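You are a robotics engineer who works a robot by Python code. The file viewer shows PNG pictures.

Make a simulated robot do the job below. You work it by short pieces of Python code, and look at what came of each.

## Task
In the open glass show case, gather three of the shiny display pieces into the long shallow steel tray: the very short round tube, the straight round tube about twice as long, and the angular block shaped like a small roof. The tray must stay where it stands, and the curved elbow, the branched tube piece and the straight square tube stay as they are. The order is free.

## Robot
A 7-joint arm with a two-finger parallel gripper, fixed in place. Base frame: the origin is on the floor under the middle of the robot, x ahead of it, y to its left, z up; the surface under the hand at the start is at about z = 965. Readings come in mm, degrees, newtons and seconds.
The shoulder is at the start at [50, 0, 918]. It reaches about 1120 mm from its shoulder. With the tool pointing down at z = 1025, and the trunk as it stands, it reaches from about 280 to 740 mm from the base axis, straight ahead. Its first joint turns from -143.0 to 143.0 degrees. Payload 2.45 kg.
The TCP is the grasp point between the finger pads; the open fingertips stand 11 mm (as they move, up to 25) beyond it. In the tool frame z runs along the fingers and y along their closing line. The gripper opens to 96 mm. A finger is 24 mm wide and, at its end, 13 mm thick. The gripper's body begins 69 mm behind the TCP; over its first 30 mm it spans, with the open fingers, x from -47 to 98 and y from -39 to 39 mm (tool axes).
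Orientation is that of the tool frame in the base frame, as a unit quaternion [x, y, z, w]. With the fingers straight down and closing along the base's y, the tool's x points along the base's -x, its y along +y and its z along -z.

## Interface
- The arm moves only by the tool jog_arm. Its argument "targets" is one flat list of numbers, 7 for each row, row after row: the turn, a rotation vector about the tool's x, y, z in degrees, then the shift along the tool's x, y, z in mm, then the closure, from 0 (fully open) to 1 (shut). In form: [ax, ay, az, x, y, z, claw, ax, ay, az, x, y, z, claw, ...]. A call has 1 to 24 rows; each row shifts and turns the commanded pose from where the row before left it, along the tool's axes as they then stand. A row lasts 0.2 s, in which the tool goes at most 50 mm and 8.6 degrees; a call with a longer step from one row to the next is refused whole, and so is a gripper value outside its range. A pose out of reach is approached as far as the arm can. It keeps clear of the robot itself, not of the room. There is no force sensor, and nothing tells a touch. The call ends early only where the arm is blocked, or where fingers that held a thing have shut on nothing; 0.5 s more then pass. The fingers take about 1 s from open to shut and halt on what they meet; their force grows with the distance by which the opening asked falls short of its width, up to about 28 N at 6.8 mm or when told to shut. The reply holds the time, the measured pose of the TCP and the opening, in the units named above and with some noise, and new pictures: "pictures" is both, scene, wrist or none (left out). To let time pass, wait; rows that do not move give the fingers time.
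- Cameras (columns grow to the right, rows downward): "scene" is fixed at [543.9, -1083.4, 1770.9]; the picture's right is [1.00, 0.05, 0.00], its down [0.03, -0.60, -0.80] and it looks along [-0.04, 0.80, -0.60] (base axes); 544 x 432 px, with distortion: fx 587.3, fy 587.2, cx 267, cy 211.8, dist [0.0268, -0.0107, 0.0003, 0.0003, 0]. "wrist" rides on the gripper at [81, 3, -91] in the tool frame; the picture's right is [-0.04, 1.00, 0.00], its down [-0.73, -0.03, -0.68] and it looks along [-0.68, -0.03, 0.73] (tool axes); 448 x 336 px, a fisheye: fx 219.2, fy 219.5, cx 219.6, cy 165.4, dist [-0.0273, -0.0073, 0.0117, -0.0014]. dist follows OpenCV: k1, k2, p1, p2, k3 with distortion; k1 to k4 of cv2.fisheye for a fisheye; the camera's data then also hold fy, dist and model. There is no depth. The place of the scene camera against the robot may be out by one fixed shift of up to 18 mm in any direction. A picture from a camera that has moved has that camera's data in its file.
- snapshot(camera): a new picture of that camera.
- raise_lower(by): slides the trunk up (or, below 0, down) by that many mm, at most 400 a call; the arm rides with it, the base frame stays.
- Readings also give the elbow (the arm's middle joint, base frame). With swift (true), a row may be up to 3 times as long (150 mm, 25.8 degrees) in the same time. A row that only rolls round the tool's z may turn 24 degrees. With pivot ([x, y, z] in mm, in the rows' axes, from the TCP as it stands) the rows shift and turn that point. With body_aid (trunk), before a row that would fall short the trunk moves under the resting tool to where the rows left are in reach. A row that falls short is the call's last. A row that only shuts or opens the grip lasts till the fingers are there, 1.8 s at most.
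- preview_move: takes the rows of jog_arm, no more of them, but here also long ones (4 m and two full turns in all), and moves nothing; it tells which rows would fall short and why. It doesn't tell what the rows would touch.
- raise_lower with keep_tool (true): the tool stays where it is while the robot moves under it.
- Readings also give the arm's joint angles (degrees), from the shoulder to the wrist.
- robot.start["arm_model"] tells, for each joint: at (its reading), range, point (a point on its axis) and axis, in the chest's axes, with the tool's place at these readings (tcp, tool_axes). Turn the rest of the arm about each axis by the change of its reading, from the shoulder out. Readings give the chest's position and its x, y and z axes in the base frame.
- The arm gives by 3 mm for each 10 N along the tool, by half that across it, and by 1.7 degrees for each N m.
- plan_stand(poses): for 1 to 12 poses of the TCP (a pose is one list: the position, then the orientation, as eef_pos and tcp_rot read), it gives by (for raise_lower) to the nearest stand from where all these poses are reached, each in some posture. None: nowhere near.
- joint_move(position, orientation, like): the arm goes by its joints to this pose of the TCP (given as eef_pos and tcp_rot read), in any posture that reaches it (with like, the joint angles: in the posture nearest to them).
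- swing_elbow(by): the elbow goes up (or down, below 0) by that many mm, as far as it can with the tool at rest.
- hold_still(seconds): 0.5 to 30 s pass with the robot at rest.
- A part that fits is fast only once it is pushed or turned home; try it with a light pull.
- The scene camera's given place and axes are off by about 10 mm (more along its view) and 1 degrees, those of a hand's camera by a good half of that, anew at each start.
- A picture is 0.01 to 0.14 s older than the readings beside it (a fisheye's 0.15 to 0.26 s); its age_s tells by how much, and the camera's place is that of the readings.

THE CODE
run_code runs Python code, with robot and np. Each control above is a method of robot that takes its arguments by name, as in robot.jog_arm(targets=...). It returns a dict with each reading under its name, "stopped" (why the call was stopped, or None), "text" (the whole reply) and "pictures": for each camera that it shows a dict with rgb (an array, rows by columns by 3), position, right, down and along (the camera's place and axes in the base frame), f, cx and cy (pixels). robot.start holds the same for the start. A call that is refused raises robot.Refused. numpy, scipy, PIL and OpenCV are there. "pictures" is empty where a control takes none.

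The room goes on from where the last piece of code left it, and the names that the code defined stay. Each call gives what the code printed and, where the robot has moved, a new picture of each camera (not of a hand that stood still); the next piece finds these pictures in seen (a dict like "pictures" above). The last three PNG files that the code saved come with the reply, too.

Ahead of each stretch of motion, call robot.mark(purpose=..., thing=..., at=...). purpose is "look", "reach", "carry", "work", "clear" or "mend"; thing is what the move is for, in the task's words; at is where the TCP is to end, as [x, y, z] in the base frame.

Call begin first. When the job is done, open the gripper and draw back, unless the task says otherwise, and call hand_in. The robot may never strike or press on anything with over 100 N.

Request:
begin()

```text
The code runs in /workdir/runs/start0.
clock: 0.0
eef_pos: [506.8, 34.0, 1271.2]
tcp_rot: [-0.001, 1.0, 0.0, 0.0]
width: 95.8
joint angles: [-6.2, 6.4, 0.9, 11.0, -1.9, 38.9, 4.7]
elbow: [278.4, 14.0, 1494.2]
trunk travel left (down, up): [-578.0, 62.0]
chest position: [1.0, -0.0, 1004.5]
chest axes: [[1.0, -0.0011, 0.0], [0.0011, 1.0, -0.0001], [0.0, 0.0001, 1.0]]
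at 0 s; pictures: scene, wrist
```

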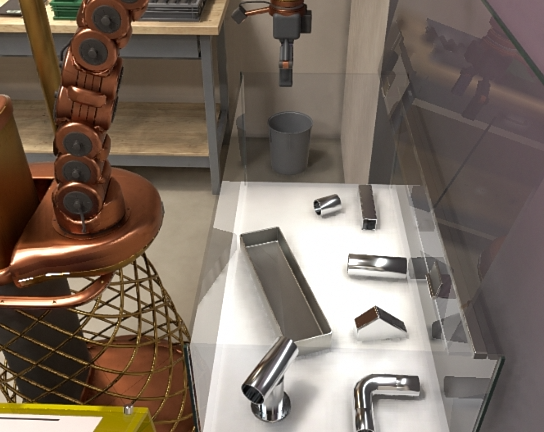

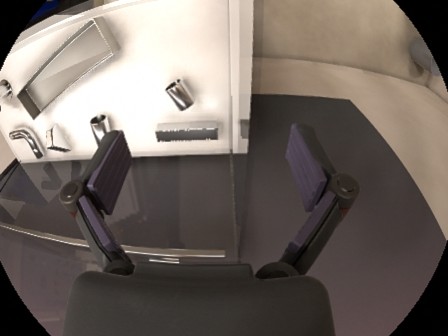

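```python
from PIL import Image
import cv2, json
s=robot.start
print(s.keys())
for k,v in s.items():
    if k not in('pictures',): print(k,v)
for c,p in s['pictures'].items():
    print(c,{k:v for k,v in p.items() if k!='rgb'})
def up(rgb,name,box=None,k=3):
    im=Image.fromarray(rgb)
    if box: im=im.crop(box)
    im=im.resize((im.width*k,im.height*k),Image.BICUBIC); im.save(name)
up(s['pictures']['scene']['rgb'],'a.png',None,3)
up(s['pictures']['wrist']['rgb'],'b.png',None,3)
up(s['pictures']['scene']['rgb'],'c.png',(220,160,480,432),5)
```

```text
dict_keys(['stopped', 'text', 'clock', 'eef_pos', 'tcp_rot', 'width', 'joint angles', 'elbow', 'trunk travel left (down, up)', 'chest position', 'chest axes', 'pictures', 'arm_model'])
stopped None
text clock: 0.0
eef_pos: [506.8, 34.0, 1271.2]
tcp_rot: [-0.001, 1.0, 0.0, 0.0]
width: 95.8
joint angles: [-6.2, 6.4, 0.9, 11.0, -1.9, 38.9, 4.7]
elbow: [278.4, 14.0, 1494.2]
trunk travel left (down, up): [-578.0, 62.0]
chest position: [1.0, -0.0, 1004.5]
chest axes: [[1.0, -0.0011, 0.0], [0.0011, 1.0, -0.0001], [0.0, 0.0001, 1.0]]
clock 0.0
eef_pos [506.8, 34.0, 1271.2]
tcp_rot [-0.001, 1.0, 0.0, 0.0]
width 95.8
joint angles [-6.2, 6.4, 0.9, 11.0, -1.9, 38.9, 4.7]
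elbow [278.4, 14.0, 1494.2]
trunk travel left (down, up) [-578.0, 62.0]
chest position [1.0, -0.0, 1004.5]
chest axes [[1.0, -0.0011, 0.0], [0.0011, 1.0, -0.0001], [0.0, 0.0001, 1.0]]
arm_model {'at': [-6.21, 6.45, 0.87, 10.95, -1.9, 38.94, 4.71], 'range': [[-141.0, 141.0], [-24.0, 37.0], [-36.0, 36.0], [-17.0, 37.0], [-164.0, 164.0], [-39.0, 39.0], [-172.0, 172.0]], 'point': [[50.0, -0.1, -84.9], [73.2, 2.4, 137.3], [119.3, 6.3, 268.8], [278.4, 15.7, 489.7], [340.4, 20.9, 521.2], [507.0, 34.8, 480.2], [506.9, 34.7, 420.2]], 'axis': [[0.0, 0.0001, -1.0], [-0.3245, 2.9824, 0.0003], [1.876, 0.2042, -0.6625], [-0.3926, 3.979, 0.1147], [0.8893, 0.0747, 0.4511], [-0.2497, 2.9896, -0.003], [-0.0002, -0.001, -1.0]], 'slides': [False, False, False, False, False, False, False], 'tcp': [506.9, 34.5, 268.6], 'tool_axes': [[-1.0, -0.0012, 0.0002], [-0.0012, 1.0, -0.001], [-0.0002, -0.001, -1.0]]}
scene {'position': array([  543.9, -1083.4,  1770.9]), 'right': array([0.9986, 0.0536, 0.    ]), 'down': array([ 0.0324, -0.6033, -0.7968]), 'along': array([-0.0427,  0.7957, -0.6042]), 'f': 587.3, 'cx': 267.0, 'cy': 211.8, 'fy': 587.2, 'dist': array([ 0.0268, -0.0107,  0.0003,  0.0003,  0.    ]), 'model': 'radial', 'age_s': 0.042}
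wrist {'position': array([ 427.1,   37.5, 1364.8]), 'right': array([ 0.04  ,  0.9992, -0.0014]), 'down': array([ 0.733 , -0.0284,  0.6797]), 'along': array([ 0.6791, -0.0283, -0.7336]), 'f': 219.2, 'cx': 219.6, 'cy': 165.4, 'fy': 219.5, 'dist': array([-0.0273, -0.0073,  0.0117, -0.0014]), 'model': 'fisheye', 'age_s': 0.18}
at 0 s; pictures: a.png, b.png, c.png
```

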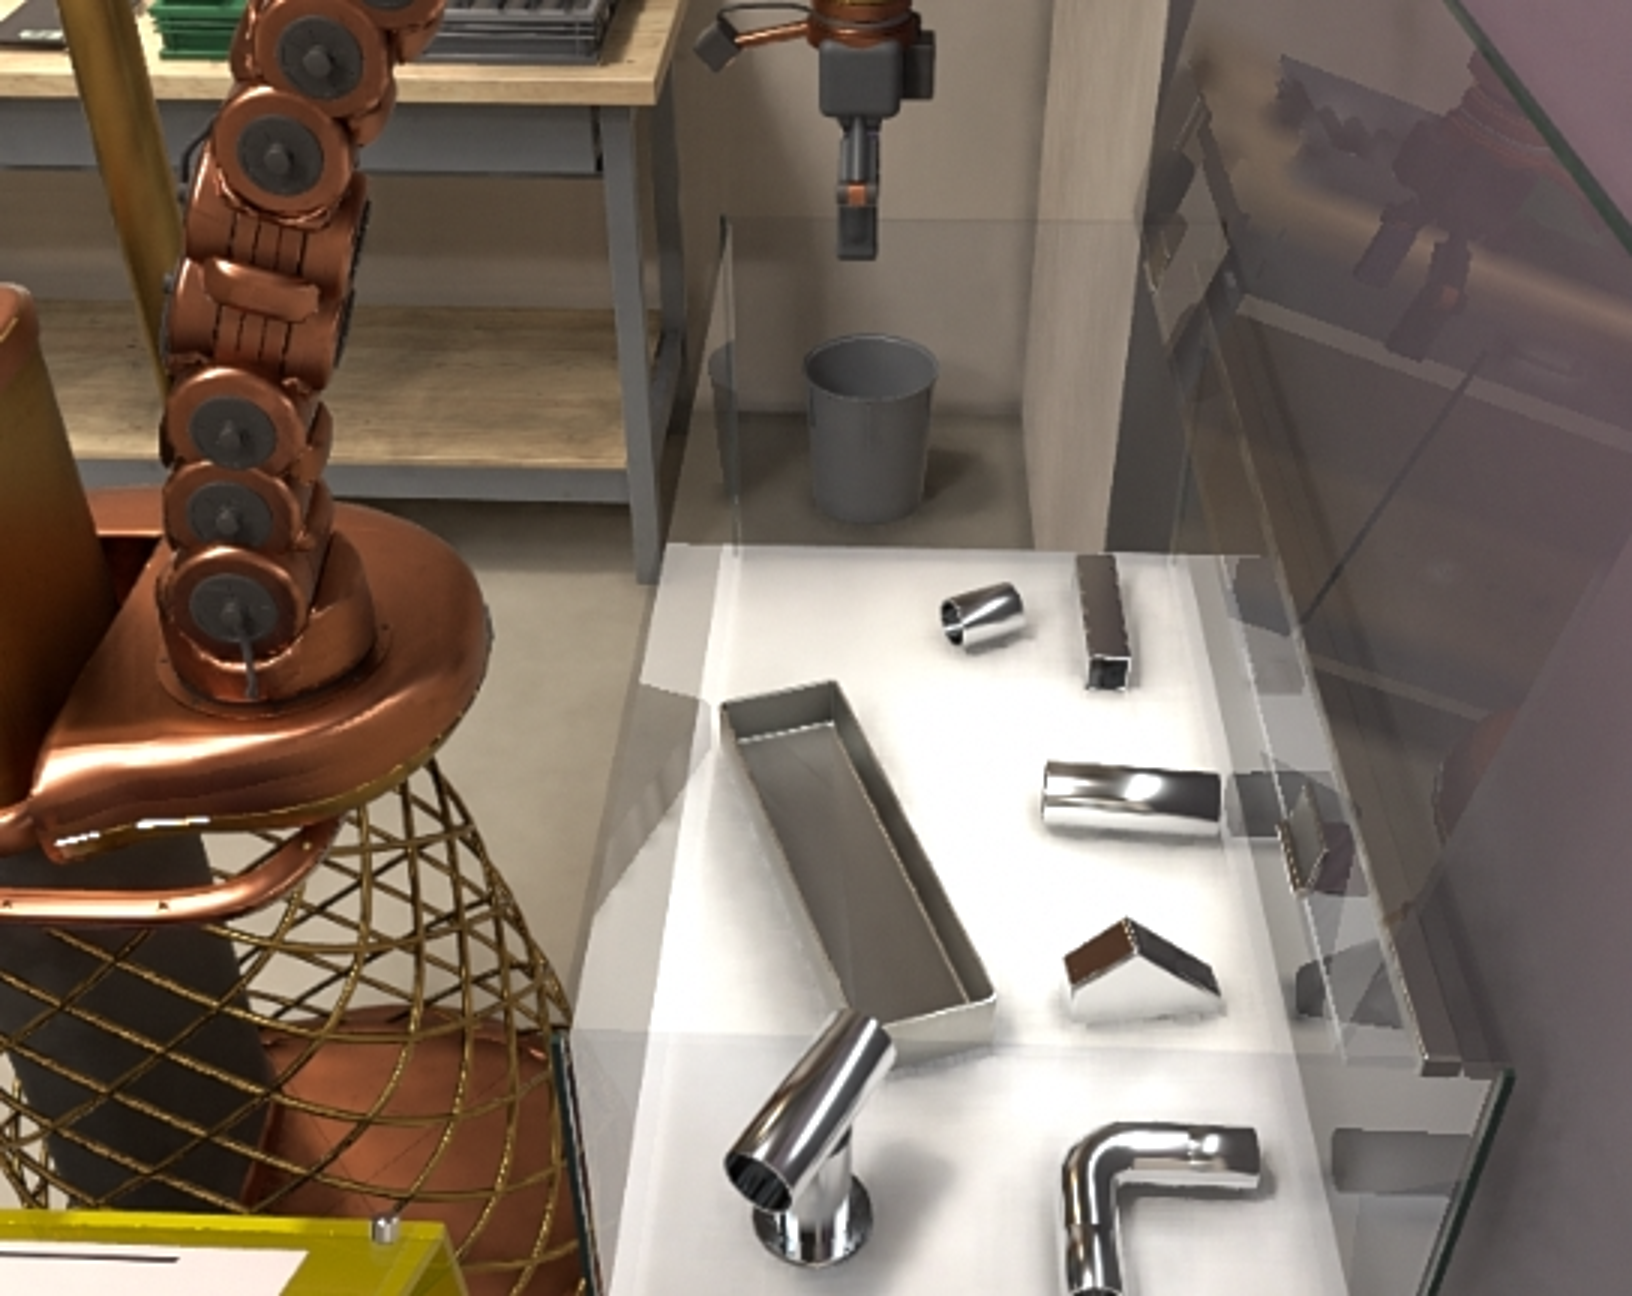

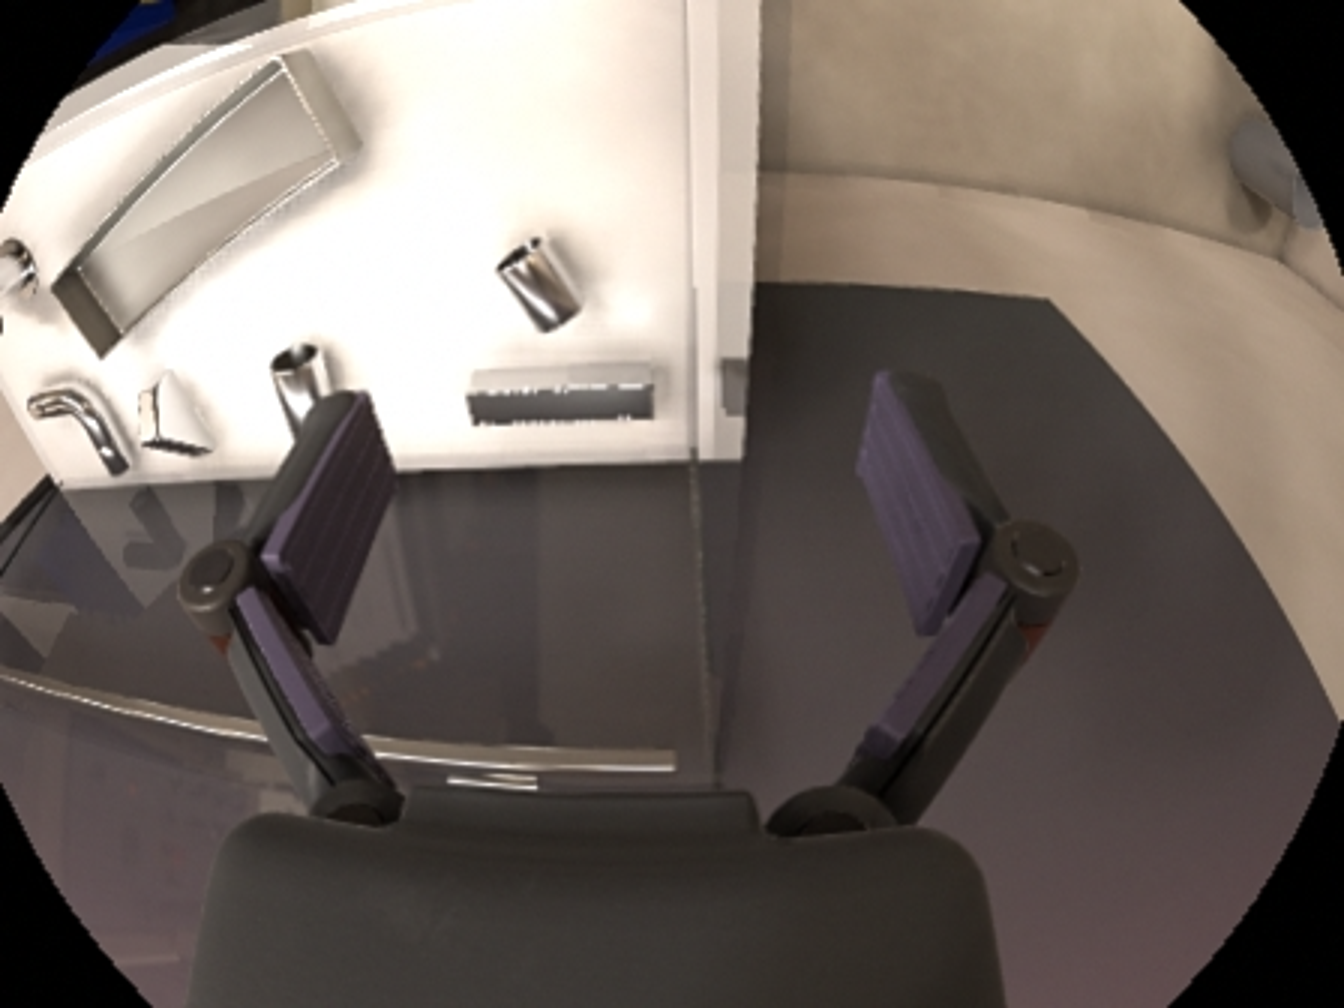

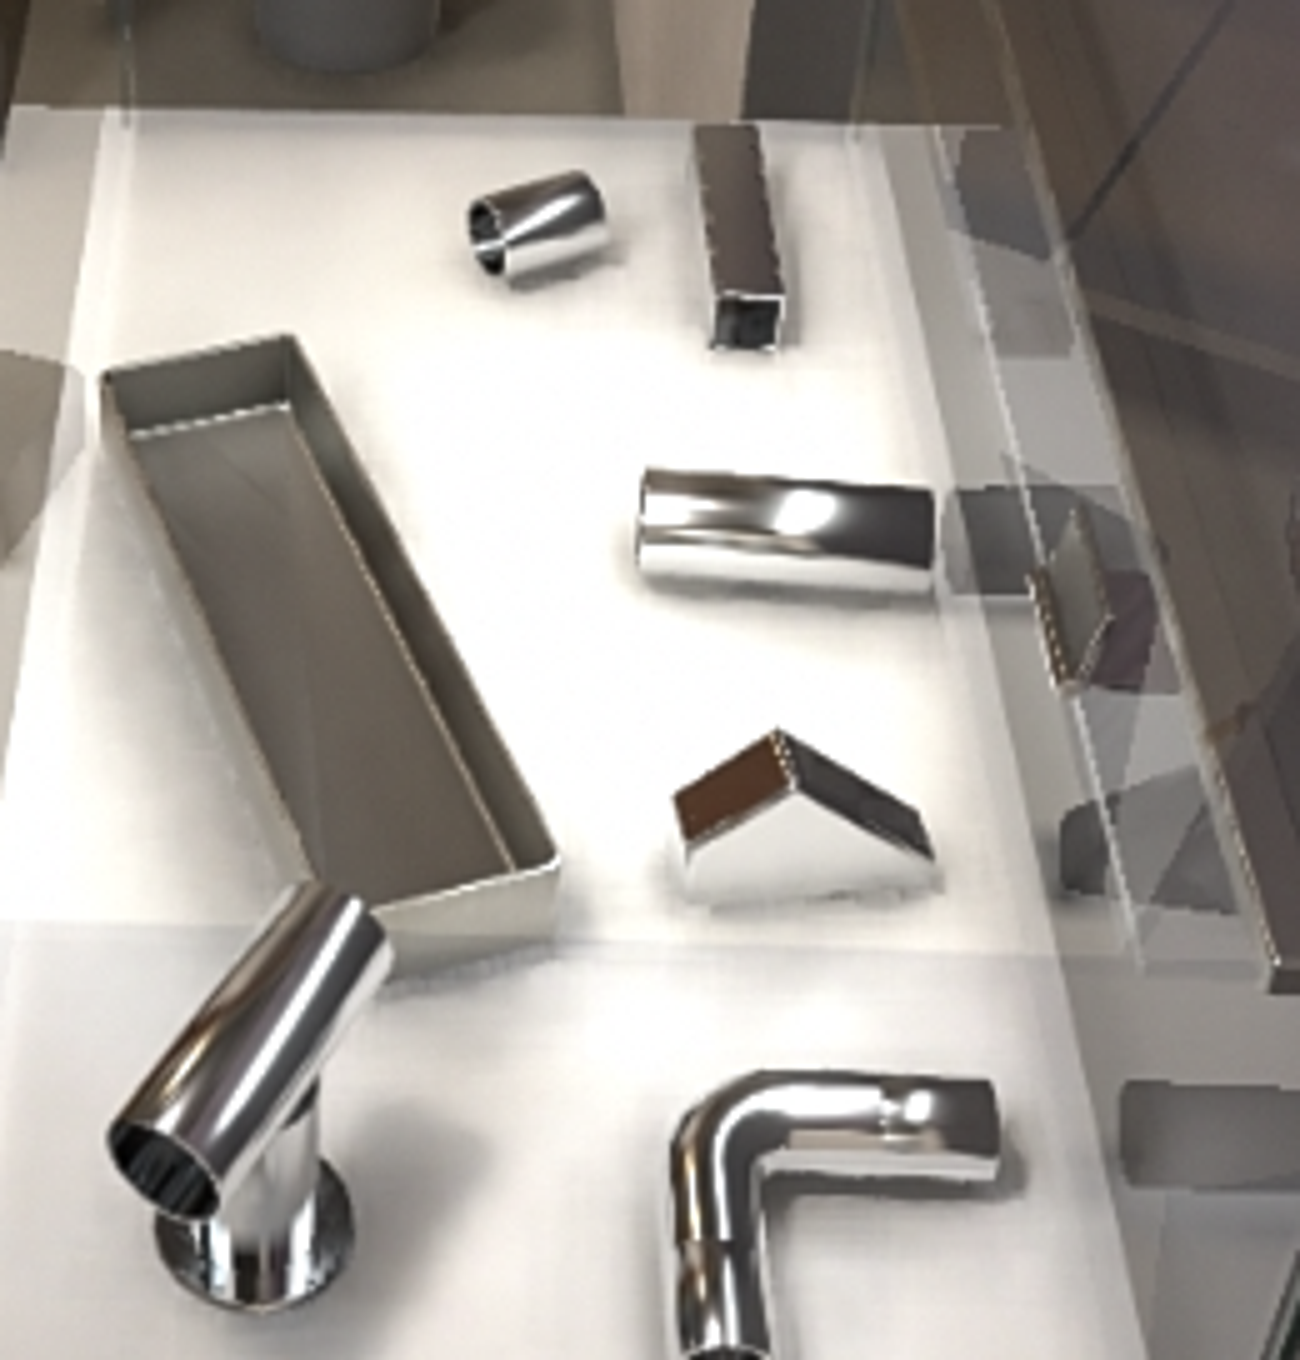

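```python
from scipy.spatial.transform import Rotation as R
def Kof(p): return np.array([[p['f'],0,p['cx']],[0,p['fy'],p['cy']],[0,0,1.]])
def ray(p,u,v):
    pt=np.array([[[u,v]]],float)
    if p['model']=='fisheye': n=cv2.fisheye.undistortPoints(pt,Kof(p),np.array(p['dist'],float).reshape(4,1))[0,0]
    else: n=cv2.undistortPoints(pt,Kof(p),np.array(p['dist'],float))[0,0]
    d=n[0]*np.array(p['right'])+n[1]*np.array(p['down'])+np.array(p['along'])
    return np.array(p['position'],float),d/np.linalg.norm(d)
def onz(p,u,v,z):
    o,d=ray(p,u,v); return o+d*(z-o[2])/d[2]
def proj(p,X):
    X=np.atleast_2d(np.array(X,float))-p['position']
    c=np.stack([X@p['right'],X@p['down'],X@p['along']],1)
    if p['model']=='fisheye':
        r=np.hypot(c[:,0],c[:,1]); th=np.arctan2(r,c[:,2]); k=p['dist']
        td=th*(1+k[0]*th**2+k[1]*th**4+k[2]*th**6+k[3]*th**8)
        return np.stack([p['f']*td*c[:,0]/r+p['cx'],p['fy']*td*c[:,1]/r+p['cy']],1)
    return cv2.projectPoints(c,np.zeros(3),np.zeros(3),Kof(p),np.array(p['dist'],float))[0][:,0]
def tri(*obs):
    A=np.zeros((3,3));b=np.zeros(3);rs=[]
    for p,u,v in obs:
        o,d=ray(p,u,v);M=np.eye(3)-np.outer(d,d);A+=M;b+=M@o;rs.append((o,M))
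    X=np.linalg.solve(A,b)
    return X.round(1),[round(float(np.linalg.norm(M@(X-o))),1) for o,M in rs]
S0=s['pictures']['scene'];W0=s['pictures']['wrist']
def a(u,v): return (S0,(u+.5)/3-.5,(v+.5)/3-.5)
def b(u,v): return (W0,(u+.5)/3-.5,(v+.5)/3-.5)
def c(u,v): return (S0,220+(u+.5)/5-.5,160+(v+.5)/5-.5)
np.set_printoptions(suppress=True,precision=1)
print('tray rim far-left',tri(c(103,375),b(279,57)))
print('tray rim far-right',tri(c(290,336),b(340,160)))
print('tray rim near-right',tri(c(558,860),b(102,357)))
print('sq tube near top L',tri(c(715,293),b(468,394)))
print('sq tube near top R',tri(c(783,296),b(473,424)))
print('sq tube far top L',tri(c(695,126),b(653,386)))
print('sq tube far top R',tri(c(757,126),b(653,418)))
print('roof ridge far',tri(c(778,730),b(155,392)))
print('roof ridge near',tri(c(795,787),b(140,394)))
for n,pt in dict(short=c(540,222),long=c(787,530),roofbl=c(690,905),roofbr=c(935,890),).items(): print(n,onz(*pt,965),onz(*pt,985))
for n,pt in dict(short=b(540,285),long=b(298,357),roof=b(170,375),roof2=b(212,450),corner=b(697,460),corner2=b(742,460),edge=b(690,100),e2=b(760,100)).items(): print(n,onz(*pt,965),onz(*pt,985))
up(W0['rgb'],'b.png',(0,0,260,180),6)
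```

```text
tray rim far-left (array([ 426.6, -169.8, 1017.5]), [14.0, 14.0])
tray rim far-right (array([ 500. , -144.1, 1017. ]), [15.3, 15.3])
tray rim near-right (array([ 598.2, -420.9, 1015.7]), [17.8, 17.8])
sq tube near top L (array([ 678.5, -100.9, 1005.8]), [16.1, 16.1])
sq tube near top R (array([ 706. , -103. , 1005.5]), [17.4, 17.4])
sq tube far top L (array([ 680.6,   26.5, 1002.9]), [15.3, 15.3])
sq tube far top R (array([ 708.1,   25.6, 1003.2]), [16.3, 16.3])
roof ridge far (array([ 657.8, -373.8, 1021.6]), [35.9, 35.9])
roof ridge near (array([ 660.2, -397.5, 1018.8]), [37.3, 37.3])
short [625.2  15.2 965. ] [623.2 -12.  985. ]
long [ 718.9 -190.1  965. ] [ 714.6 -212.3  985. ]
roofbl [ 666.1 -387.9  965. ] [ 663.1 -405.2  985. ]
roofbr [ 752.9 -376.2  965. ] [ 747.8 -393.8  985. ]
short [602.4 -49.7 965. ] [593.7 -45.4 985. ]
long [ 638. -253.  965.] [ 627.5 -238.5  985. ]
roof [ 634.8 -401.2  965. ] [ 624.4 -379.3  985. ]
roof2 [ 721.1 -393.3  965. ] [ 706.4 -371.7  985. ]
corner [758.4  53.  965. ] [741.8  52.2 985. ]
corner2 [759.6  88.8 965. ] [743.   86.2 985. ]
edge [482.9  52.3 965. ] [480.1  51.6 985. ]
e2 [482.7  93.5 965. ] [480.   90.7 985. ]
at 0 s; pictures: b.png
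```

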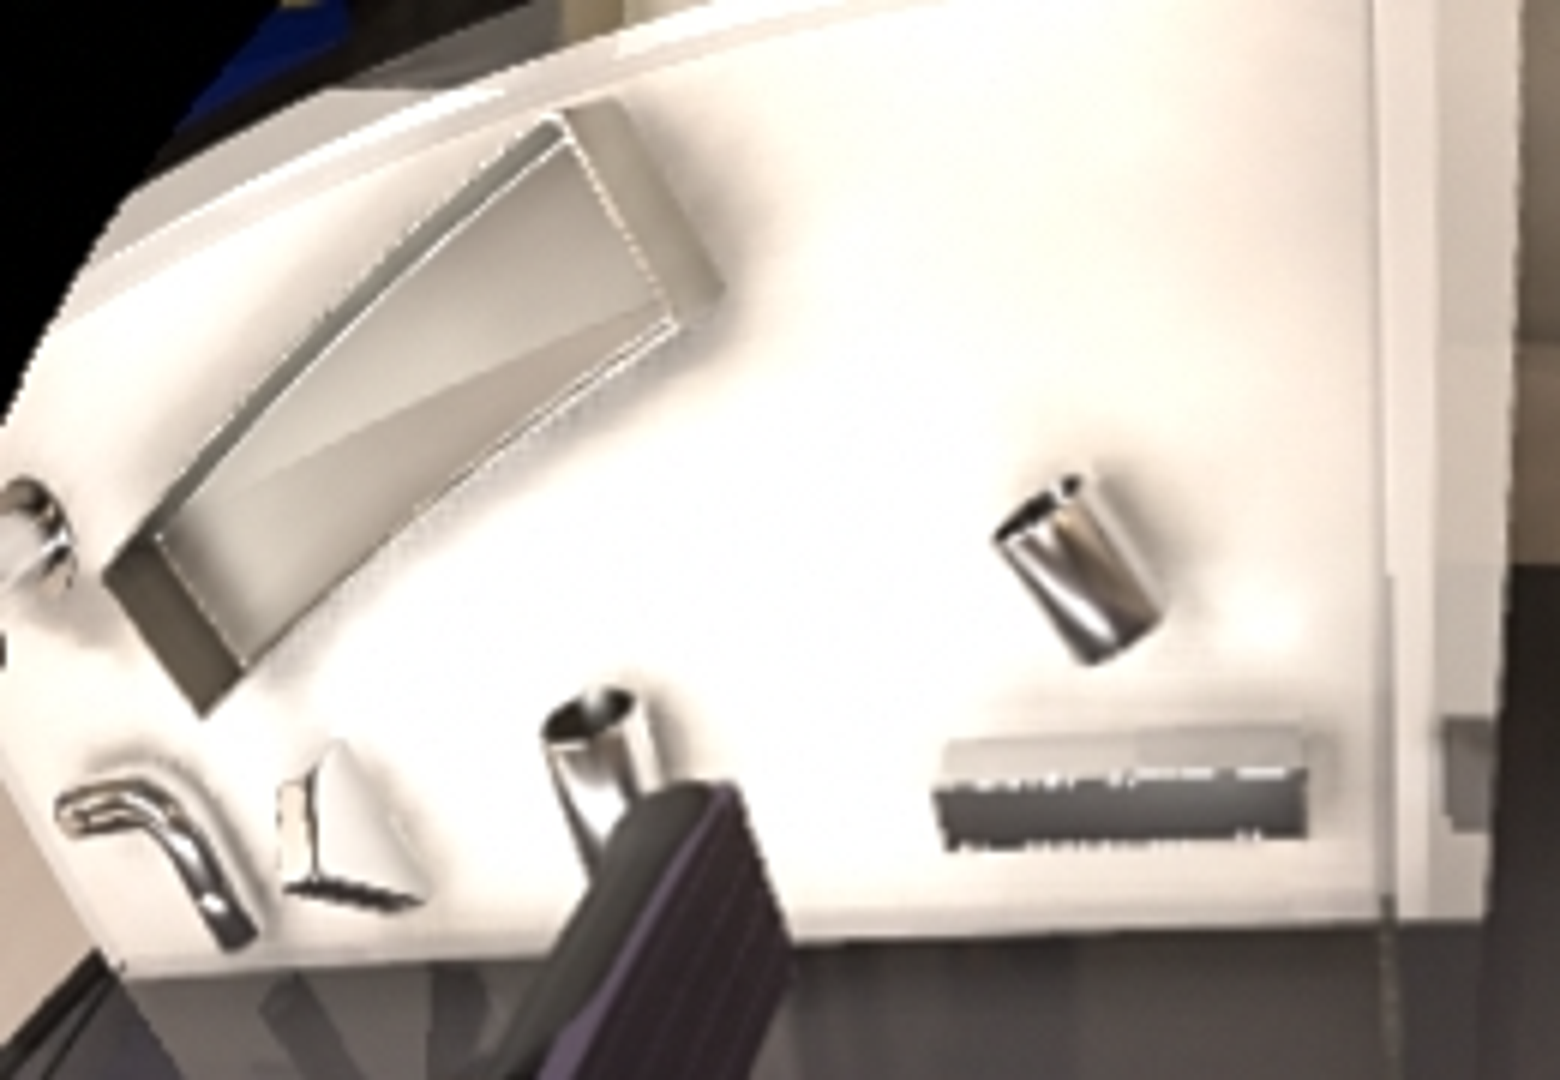

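```python
for X in ([506.8,34-55,1260],[506.8,34+55,1260],[506.8,34,1271+69],[427,37.5,1364.8],[50,0,918]):
    print(X,(proj(S0,X)+.5)*3-.5)
print('roof ridge far',tri(c(778,730),b(158,438)))
print('roof ridge near',tri(c(795,787),b(141,444)))
def ony(p,u,v,y):
    o,d=ray(p,u,v); return o+d*(y-o[1])/d[1]
def onx(p,u,v,x):
    o,d=ray(p,u,v); return o+d*(x-o[0])/d[0]
print('far top L',ony(*a(724,217),55),ony(*a(1225,222),55))
print('far floor', onz(*a(737,555),965),onz(*a(722,548),965),onz(*a(667,543),965),onz(*a(1175,562),965),onz(*a(1225,555),965))
for z in (1150,1180,1200,1220):
    print(z,onz(*a(724,217),z),onz(*a(557,1033),z),onz(*a(1510,1070),z), onz(*a(1422,1070),z))
print('hinge',[onx(*b(675,765),x) for x in (740,760,780)])
up(S0['rgb'],'a.png',(210,0,370,120),8)
up(S0['rgb'],'c.png',(350,0,544,260),5)
```

```text
[506.8, -21, 1260] [[832.4 277.7]]
[506.8, 89, 1260] [[838.6 208.7]]
[506.8, 34, 1340] [[837.1 127.3]]
[427, 37.5, 1364.8] [[714.5  85.4]]
[50, 0, 918] [[252.6 649. ]]
roof ridge far (array([ 673.7, -378.7, 1034.3]), [17.7, 17.7])
roof ridge near (array([ 677.1, -404.5, 1034.5]), [17.4, 17.4])
far top L [ 429.    55.  1266.9] [ 770.    55.  1270.9]
far floor [428.8  83.6 965. ] [415.8  92.9 965. ] [370.5  97.7 965. ] [779.8  92.4 965. ] [821.  104.5 965. ]
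1150 [ 402.3  319.  1150. ] [ 405.9 -566.  1150. ] [ 826.8 -563.2 1150. ] [ 788.5 -565.5 1150. ]
1180 [ 409.2  251.3 1180. ] [ 412.6 -591.  1180. ] [ 813.2 -588.4 1180. ] [ 776.7 -590.5 1180. ]
1200 [ 413.7  206.1 1200. ] [ 417.  -607.6 1200. ] [ 804.  -605.1 1200. ] [ 768.8 -607.2 1200. ]
1220 [ 418.3  160.9 1220. ] [ 421.5 -624.3 1220. ] [ 794.9 -621.9 1220. ] [ 760.9 -623.9 1220. ]
hinge [array([ 740. ,   32.5, 1227. ]), array([ 760. ,   32.2, 1218.2]), array([ 780. ,   31.8, 1209.4])]
at 0 s; pictures: a.png, c.png
```

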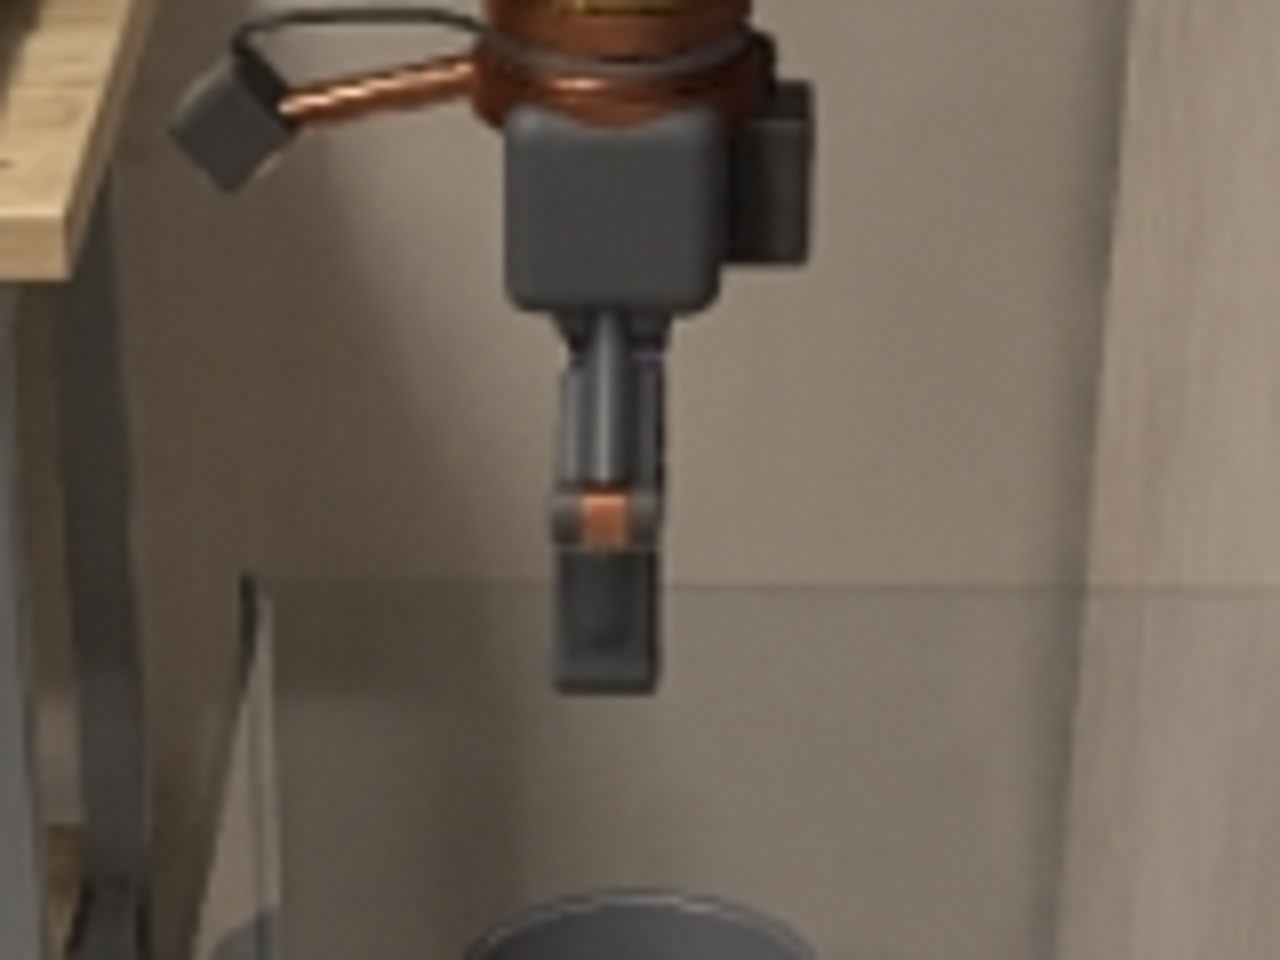

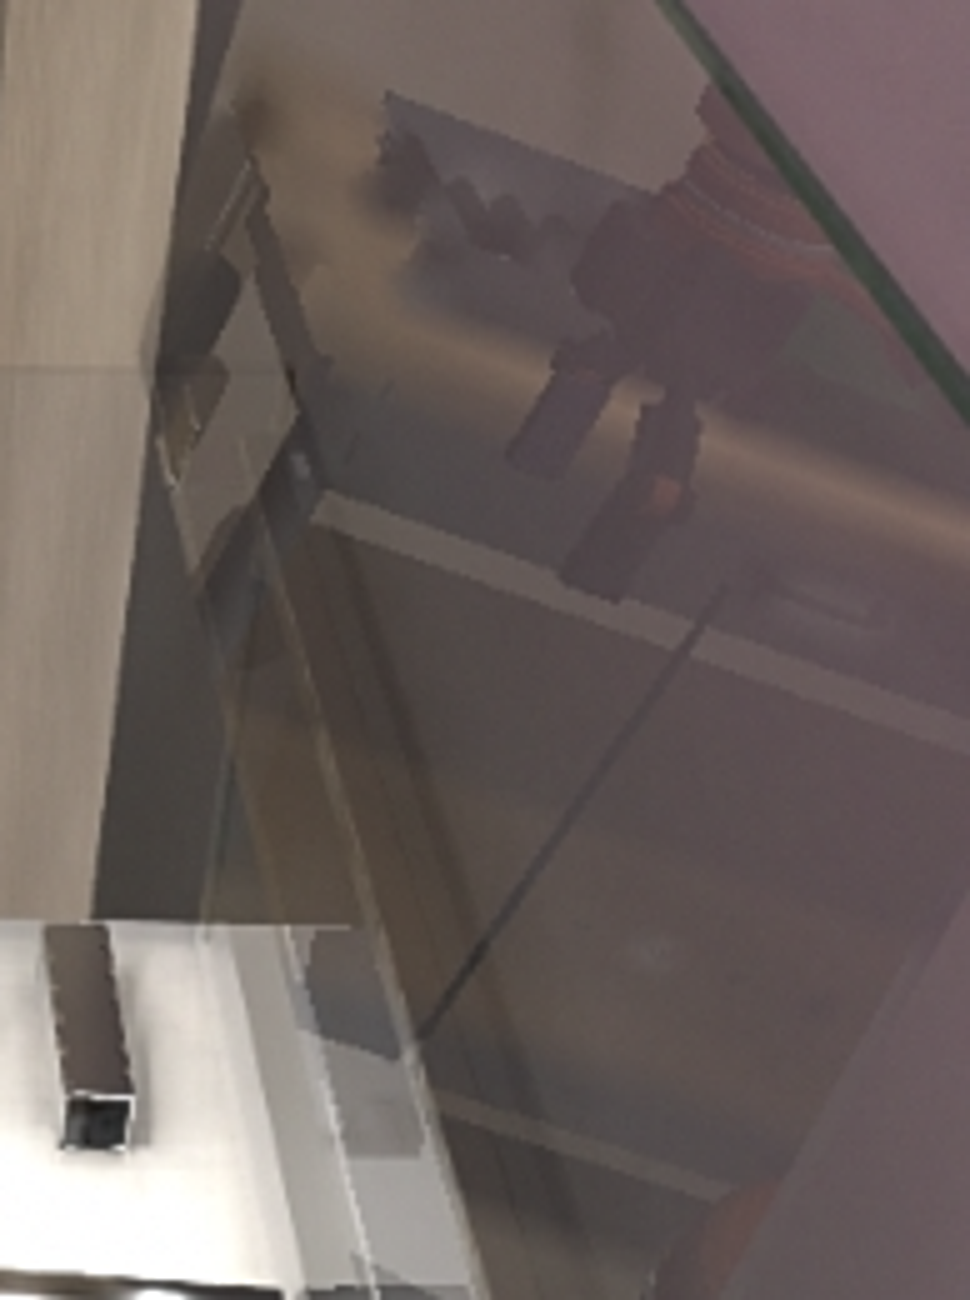

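```python
def avg(cam,n=6):
    ps=[robot.snapshot(camera=cam) for _ in range(n)]
    p=dict(ps[-1]['pictures'][cam])
    p['rgb']=np.mean([q['pictures'][cam]['rgb'].astype(float) for q in ps],0).round().astype(np.uint8)
    for k in('position','right','down','along'): p[k]=np.mean([q['pictures'][cam][k] for q in ps],0)
    p['reply']=ps[-1]['text']
    return p
S0=avg('scene');W0=avg('wrist')
print(W0['reply'],W0['position'])
def enh(rgb,name,box,k,lo=None,hi=None,grid=True):
    im=rgb[box[1]:box[3],box[0]:box[2]].astype(float)
    lo=np.percentile(im,1) if lo is None else lo; hi=np.percentile(im,99) if hi is None else hi
    im=np.clip((im-lo)/(hi-lo),0,1)*255
    im=cv2.resize(im.astype(np.uint8),None,fx=k,fy=k,interpolation=cv2.INTER_CUBIC)
    Image.fromarray(im).save(name)
enh(W0['rgb'],'a.png',(120,130,300,280),7,30,130)
enh(S0['rgb'],'b.png',(360,0,460,130),9,40,150)
enh(S0['rgb'],'c.png',(400,230,544,432),6,30,230)
```

```text
taken [ 427.1   37.5 1364.8]
at 0 s; pictures: a.png, b.png, c.png
```

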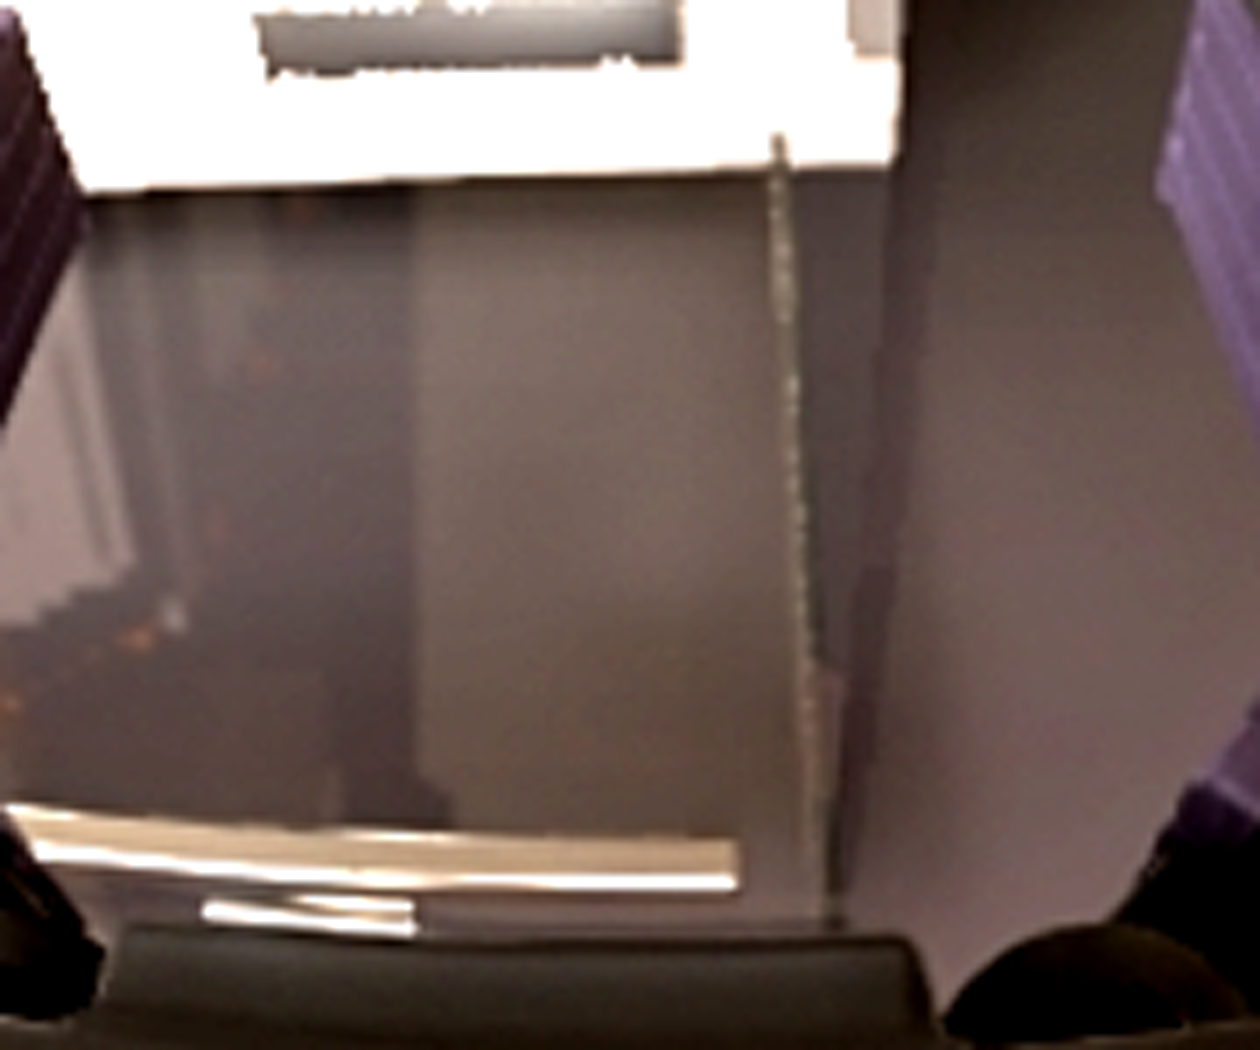

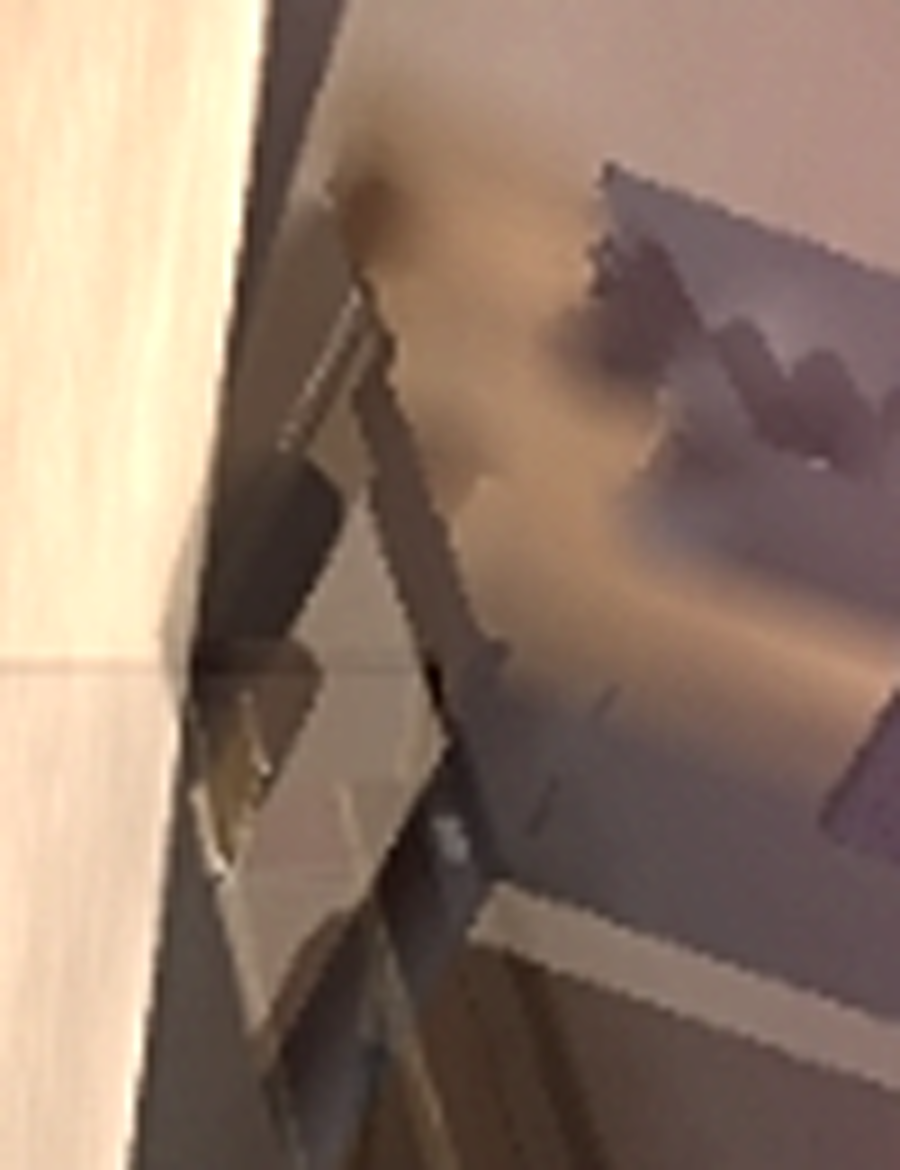

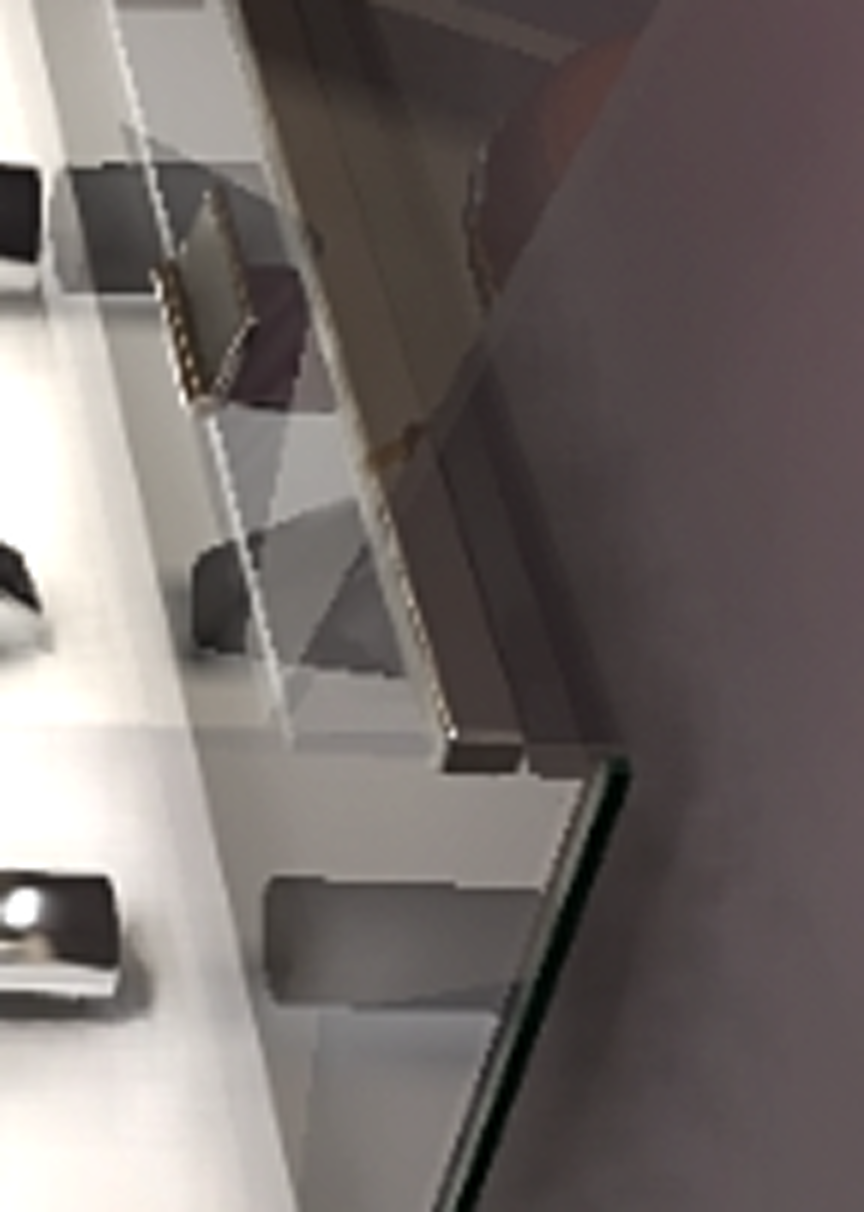

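```python
from scipy.optimize import least_squares
def adj(p,d):
    q=dict(p);Rm=R.from_rotvec(np.radians(d[3:6])).as_matrix()
    q['position']=np.array(p['position'])+d[:3]
    for k in('right','down','along'): q[k]=Rm@np.array(p[k])
    return q
def px(box,k,u,v): return (box[0]+(u+.5)/k-.5,box[1]+(v+.5)/k-.5)
pairs=[(c(103,375)[1:],px((0,0),6,557,115)),(c(290,336)[1:],px((0,0),6,678,325)),(c(558,860)[1:],px((0,0),6,203,718)),
(c(715,293)[1:],px((0,0),6,935,790)),(c(783,296)[1:],px((0,0),6,947,850)),(c(695,126)[1:],px((0,0),6,1306,770)),(c(757,126)[1:],px((0,0),6,1306,838)),
(c(778,730)[1:],px((0,0),6,316,880)),(c(795,787)[1:],px((0,0),6,283,888)),
(px((360,0),9,195,790),px((120,130),7,415,912)),(px((360,0),9,258,1050),px((120,130),7,203,908))]
for sp,wp in pairs: print(tri((S0,*sp),(W0,*wp)))
def res(x,verbose=False):
    S=adj(S0,x[:6]);W=adj(W0,x[6:12]);x0,x1,y0,y1,zt,zf,yaw,xl=x[12:20];P=x[20:].reshape(-1,3)
    Rz=R.from_euler('z',yaw,degrees=True).as_matrix();o=np.array([580,-300,0])
    C=lambda *X:Rz@(np.array(X)-o)+o
    r=[x[:3]/14,x[3:6]/0.8,x[6:9]/4,x[9:12]/0.5,[(zf-965)/5]]
    for (sp,wp),X in zip(pairs,P): r+= [(proj(S,X)[0]-sp)/.7,(proj(W,X)[0]-wp)/.7]
    r+=[(proj(S,[506.8,34-57,1260.5])[0]-px((210,0),8,606,692))/1]
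    r+=[(proj(S,C(x0,y1,zt))[0]-px((210,0),8,245,578))/1,(proj(S,C(x0,y0,zt))[0]-a(553,1033)[1:])/1,(proj(S,C(x1,y0,zt))[0]-px((400,230),6,630,762))/1,(proj(S,C(x1,y1,zt))[0]-px((360,0),9,440,662))/1.5]
    r+=[(proj(W,C(x1-3,y1-3,zf))[0]-px((120,130),7,778,150))/1.5]
    r+=[(proj(S,C(xl,y0,zt))[0]-px((400,230),6,290,745))/1.5]
    if verbose: print([np.round(q,1) for q in r])
    return np.concatenate(r)
x0=np.r_[np.zeros(12),400,760,-640,55,1240,965,0,700,np.ravel([tri((S0,*sp),(W0,*wp))[0] for sp,wp in pairs])]
f=least_squares(res,x0,loss='soft_l1');res(f.x,True)
sd=np.sqrt(np.diag(np.linalg.inv(f.jac.T@f.jac)))
print(f.x[:6],f.x[6:12]);print(f.x[12:20],sd[12:20]);print(f.x[20:].reshape(-1,3))
S=adj(S0,f.x[:6]);W=adj(W0,f.x[6:12])
```

```text
(array([ 426.6, -170.1, 1017.8]), [14.0, 14.0])
(array([ 500.6, -144.9, 1017.7]), [14.8, 14.8])
(array([ 598.6, -421.7, 1016.7]), [17.2, 17.2])
(array([ 678.6, -101.4, 1006.3]), [16.0, 16.0])
(array([ 706.2, -102.9, 1005.6]), [17.1, 17.1])
(array([ 680.2,   26.5, 1002.7]), [15.7, 15.7])
(array([ 708.2,   25.4, 1003.5]), [16.1, 16.1])
(array([ 674.2, -379.1, 1035. ]), [17.1, 17.1])
(array([ 677.1, -404.3, 1034.3]), [17.5, 17.5])
(array([ 703.1,  -23.6, 1264.3]), [12.2, 12.2])
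(array([ 719.5,  -79.8, 1245.9]), [1.6, 1.6])
[array([-1.1, -0.7, -0.1]), array([-0.5,  0.7, -0.3]), array([ 0.9,  0.1, -0.4]), array([ 0.4, -1. ,  1.2]), array([0.3]), array([0.2, 0. ]), array([-0.1, -0.2]), array([ 0.1, -0. ]), array([-0. , -0.1]), array([-0.1,  0. ]), array([0.1, 0.1]), array([ 0., -0.]), array([-0., -0.]), array([-0.5,  0.3]), array([0.2, 0.6]), array([-0.1,  0.1]), array([0. , 0.1]), array([-0.2,  0.1]), array([0.1, 0.2]), array([-0.1,  0. ]), array([0. , 0.1]), array([-0.2,  0.1]), array([0.1, 0.3]), array([-0.2,  0.5]), array([0.1, 0.3]), array([  0.6, -22.9]), array([-0.2, -1.5]), array([0.2, 0.1]), array([ 0.1, -0.2]), array([-0.1,  0.7]), array([-0.1, -0.7]), array([0.8, 0.2]), array([ 0. , -0.3]), array([-0.,  0.])]
[-14.9  -9.3  -1.3  -0.4   0.6  -0.2] [ 3.5  0.4 -1.5  0.2 -0.5  0.6]
[ 409.8  760.3 -667.7   58.4 1253.2  966.5   -0.   700.1] [ 3.8  5.  11.1  6.9  3.8  4.8  0.6  4.7]
[[ 420.8 -176.3 1005.1]
 [ 495.9 -149.  1005.7]
 [ 595.7 -426.9 1006.8]
 [ 674.8 -101.9  996.5]
 [ 702.6 -103.1  996. ]
 [ 675.9   26.7  993.2]
 [ 703.8   25.7  994.3]
 [ 671.5 -381.9 1025.3]
 [ 674.7 -407.2 1024.5]
 [ 693.6  -21.8 1258.9]
 [ 703.7  -67.4 1255.1]]
at 0 s; pictures: none, as the robot has not moved
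```

```python
L=69.7
def Ry(a): c_,s_=np.cos(a),np.sin(a); return np.array([[c_,0,s_],[0,1,0],[-s_,0,c_]])
def Rx(a): c_,s_=np.cos(a),np.sin(a); return np.array([[1,0,0],[0,c_,-s_],[0,s_,c_]])
def Rz(a): c_,s_=np.cos(a),np.sin(a); return np.array([[c_,-s_,0],[s_,c_,0],[0,0,1]])
def fk(q,chest=1004.5):
    q=np.radians(q);p=np.array([51,0,chest+0.2]);M=Rz(-q[0]-0.0011);P=[p]
    for rot,ls in ((Ry(q[1]),[L]*3),(Rx(q[2]),[L]*2),(Ry(q[3]),[L]*4),(Rz(q[4]),[62]),(Ry(q[5]),[L,L,60]),(Rz(q[6]),[151.6])):
        for l in ls:
            M=M@rot;p=p+M[:,2]*l;P.append(p)
    return np.array(P),M
q0=np.array(s['arm_model']['at'])
P,M=fk(q0);print(P-[1,0,1004.5]);print(np.round(M,4).tolist())
im=cv2.resize(S0['rgb'],None,fx=4,fy=4,interpolation=cv2.INTER_CUBIC)
for X in P:
    u=(proj(S,X)[0]+.5)*4;d=(X-S['position'])@S['along']
    cv2.circle(im,tuple(int(t) for t in u),3,(0,255,0),-1)
    cv2.circle(im,tuple(int(t) for t in u),int(50*587.3/d*4),(0,255,255),1)
Image.fromarray(im[:1000,100:1400]).save('a.png')
r=robot.preview_move(targets=[0,0,0,0,0,-30,0, 0,0,0,-50,-150,0,0]);print(r)
print(robot.plan_stand(poses=[[598,-47,985,0,1,0,0]]))
```

```text
[[ 50.    0.    0.2]
 [ 57.8   0.8  69.5]
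 [ 73.3   2.5 137.4]
 [ 96.2   5.  203.2]
 [119.3   6.4 268.9]
 [142.5   6.8 334.7]
 [177.6   8.5 394.8]
 [223.5  11.4 447.2]
 [278.5  15.6 489.9]
 [340.5  20.7 521.3]
 [395.6  25.3 549.3]
 [463.5  30.9 534.7]
 [507.2  34.4 480.5]
 [507.2  34.3 420.5]
 [507.2  34.2 268.9]]
[[-1.0, -0.0, 0.0002], [-0.0, 1.0, -0.0009], [-0.0002, -0.0009, -1.0]]
{'stopped': None, 'text': 'would fall short: row 1, 2 (row 1: joint 6 at its end (1 is at the shoulder); short by 26.0 mm and 0.0 degrees; no clear posture reaches the last pose from here; it does with the tool turned by [11.0, -11.0, 0.0] degrees about the base axes; with body_aid the robot looks for a place from which the rows are in reach)', 'would fall short': 'row 1, 2 (row 1: joint 6 at its end (1 is at the shoulder); short by 26.0 mm and 0.0 degrees; no clear posture reaches the last pose from here; it does with the tool turned by [11.0, -11.0, 0.0] degrees about the base axes; with body_aid the robot looks for a place from which the rows are in reach)', 'pictures': {}}
{'stopped': None, 'text': 'by: 0.0', 'by': 0.0, 'pictures': {}}
at 0 s; pictures: scene, wrist, a.png
```

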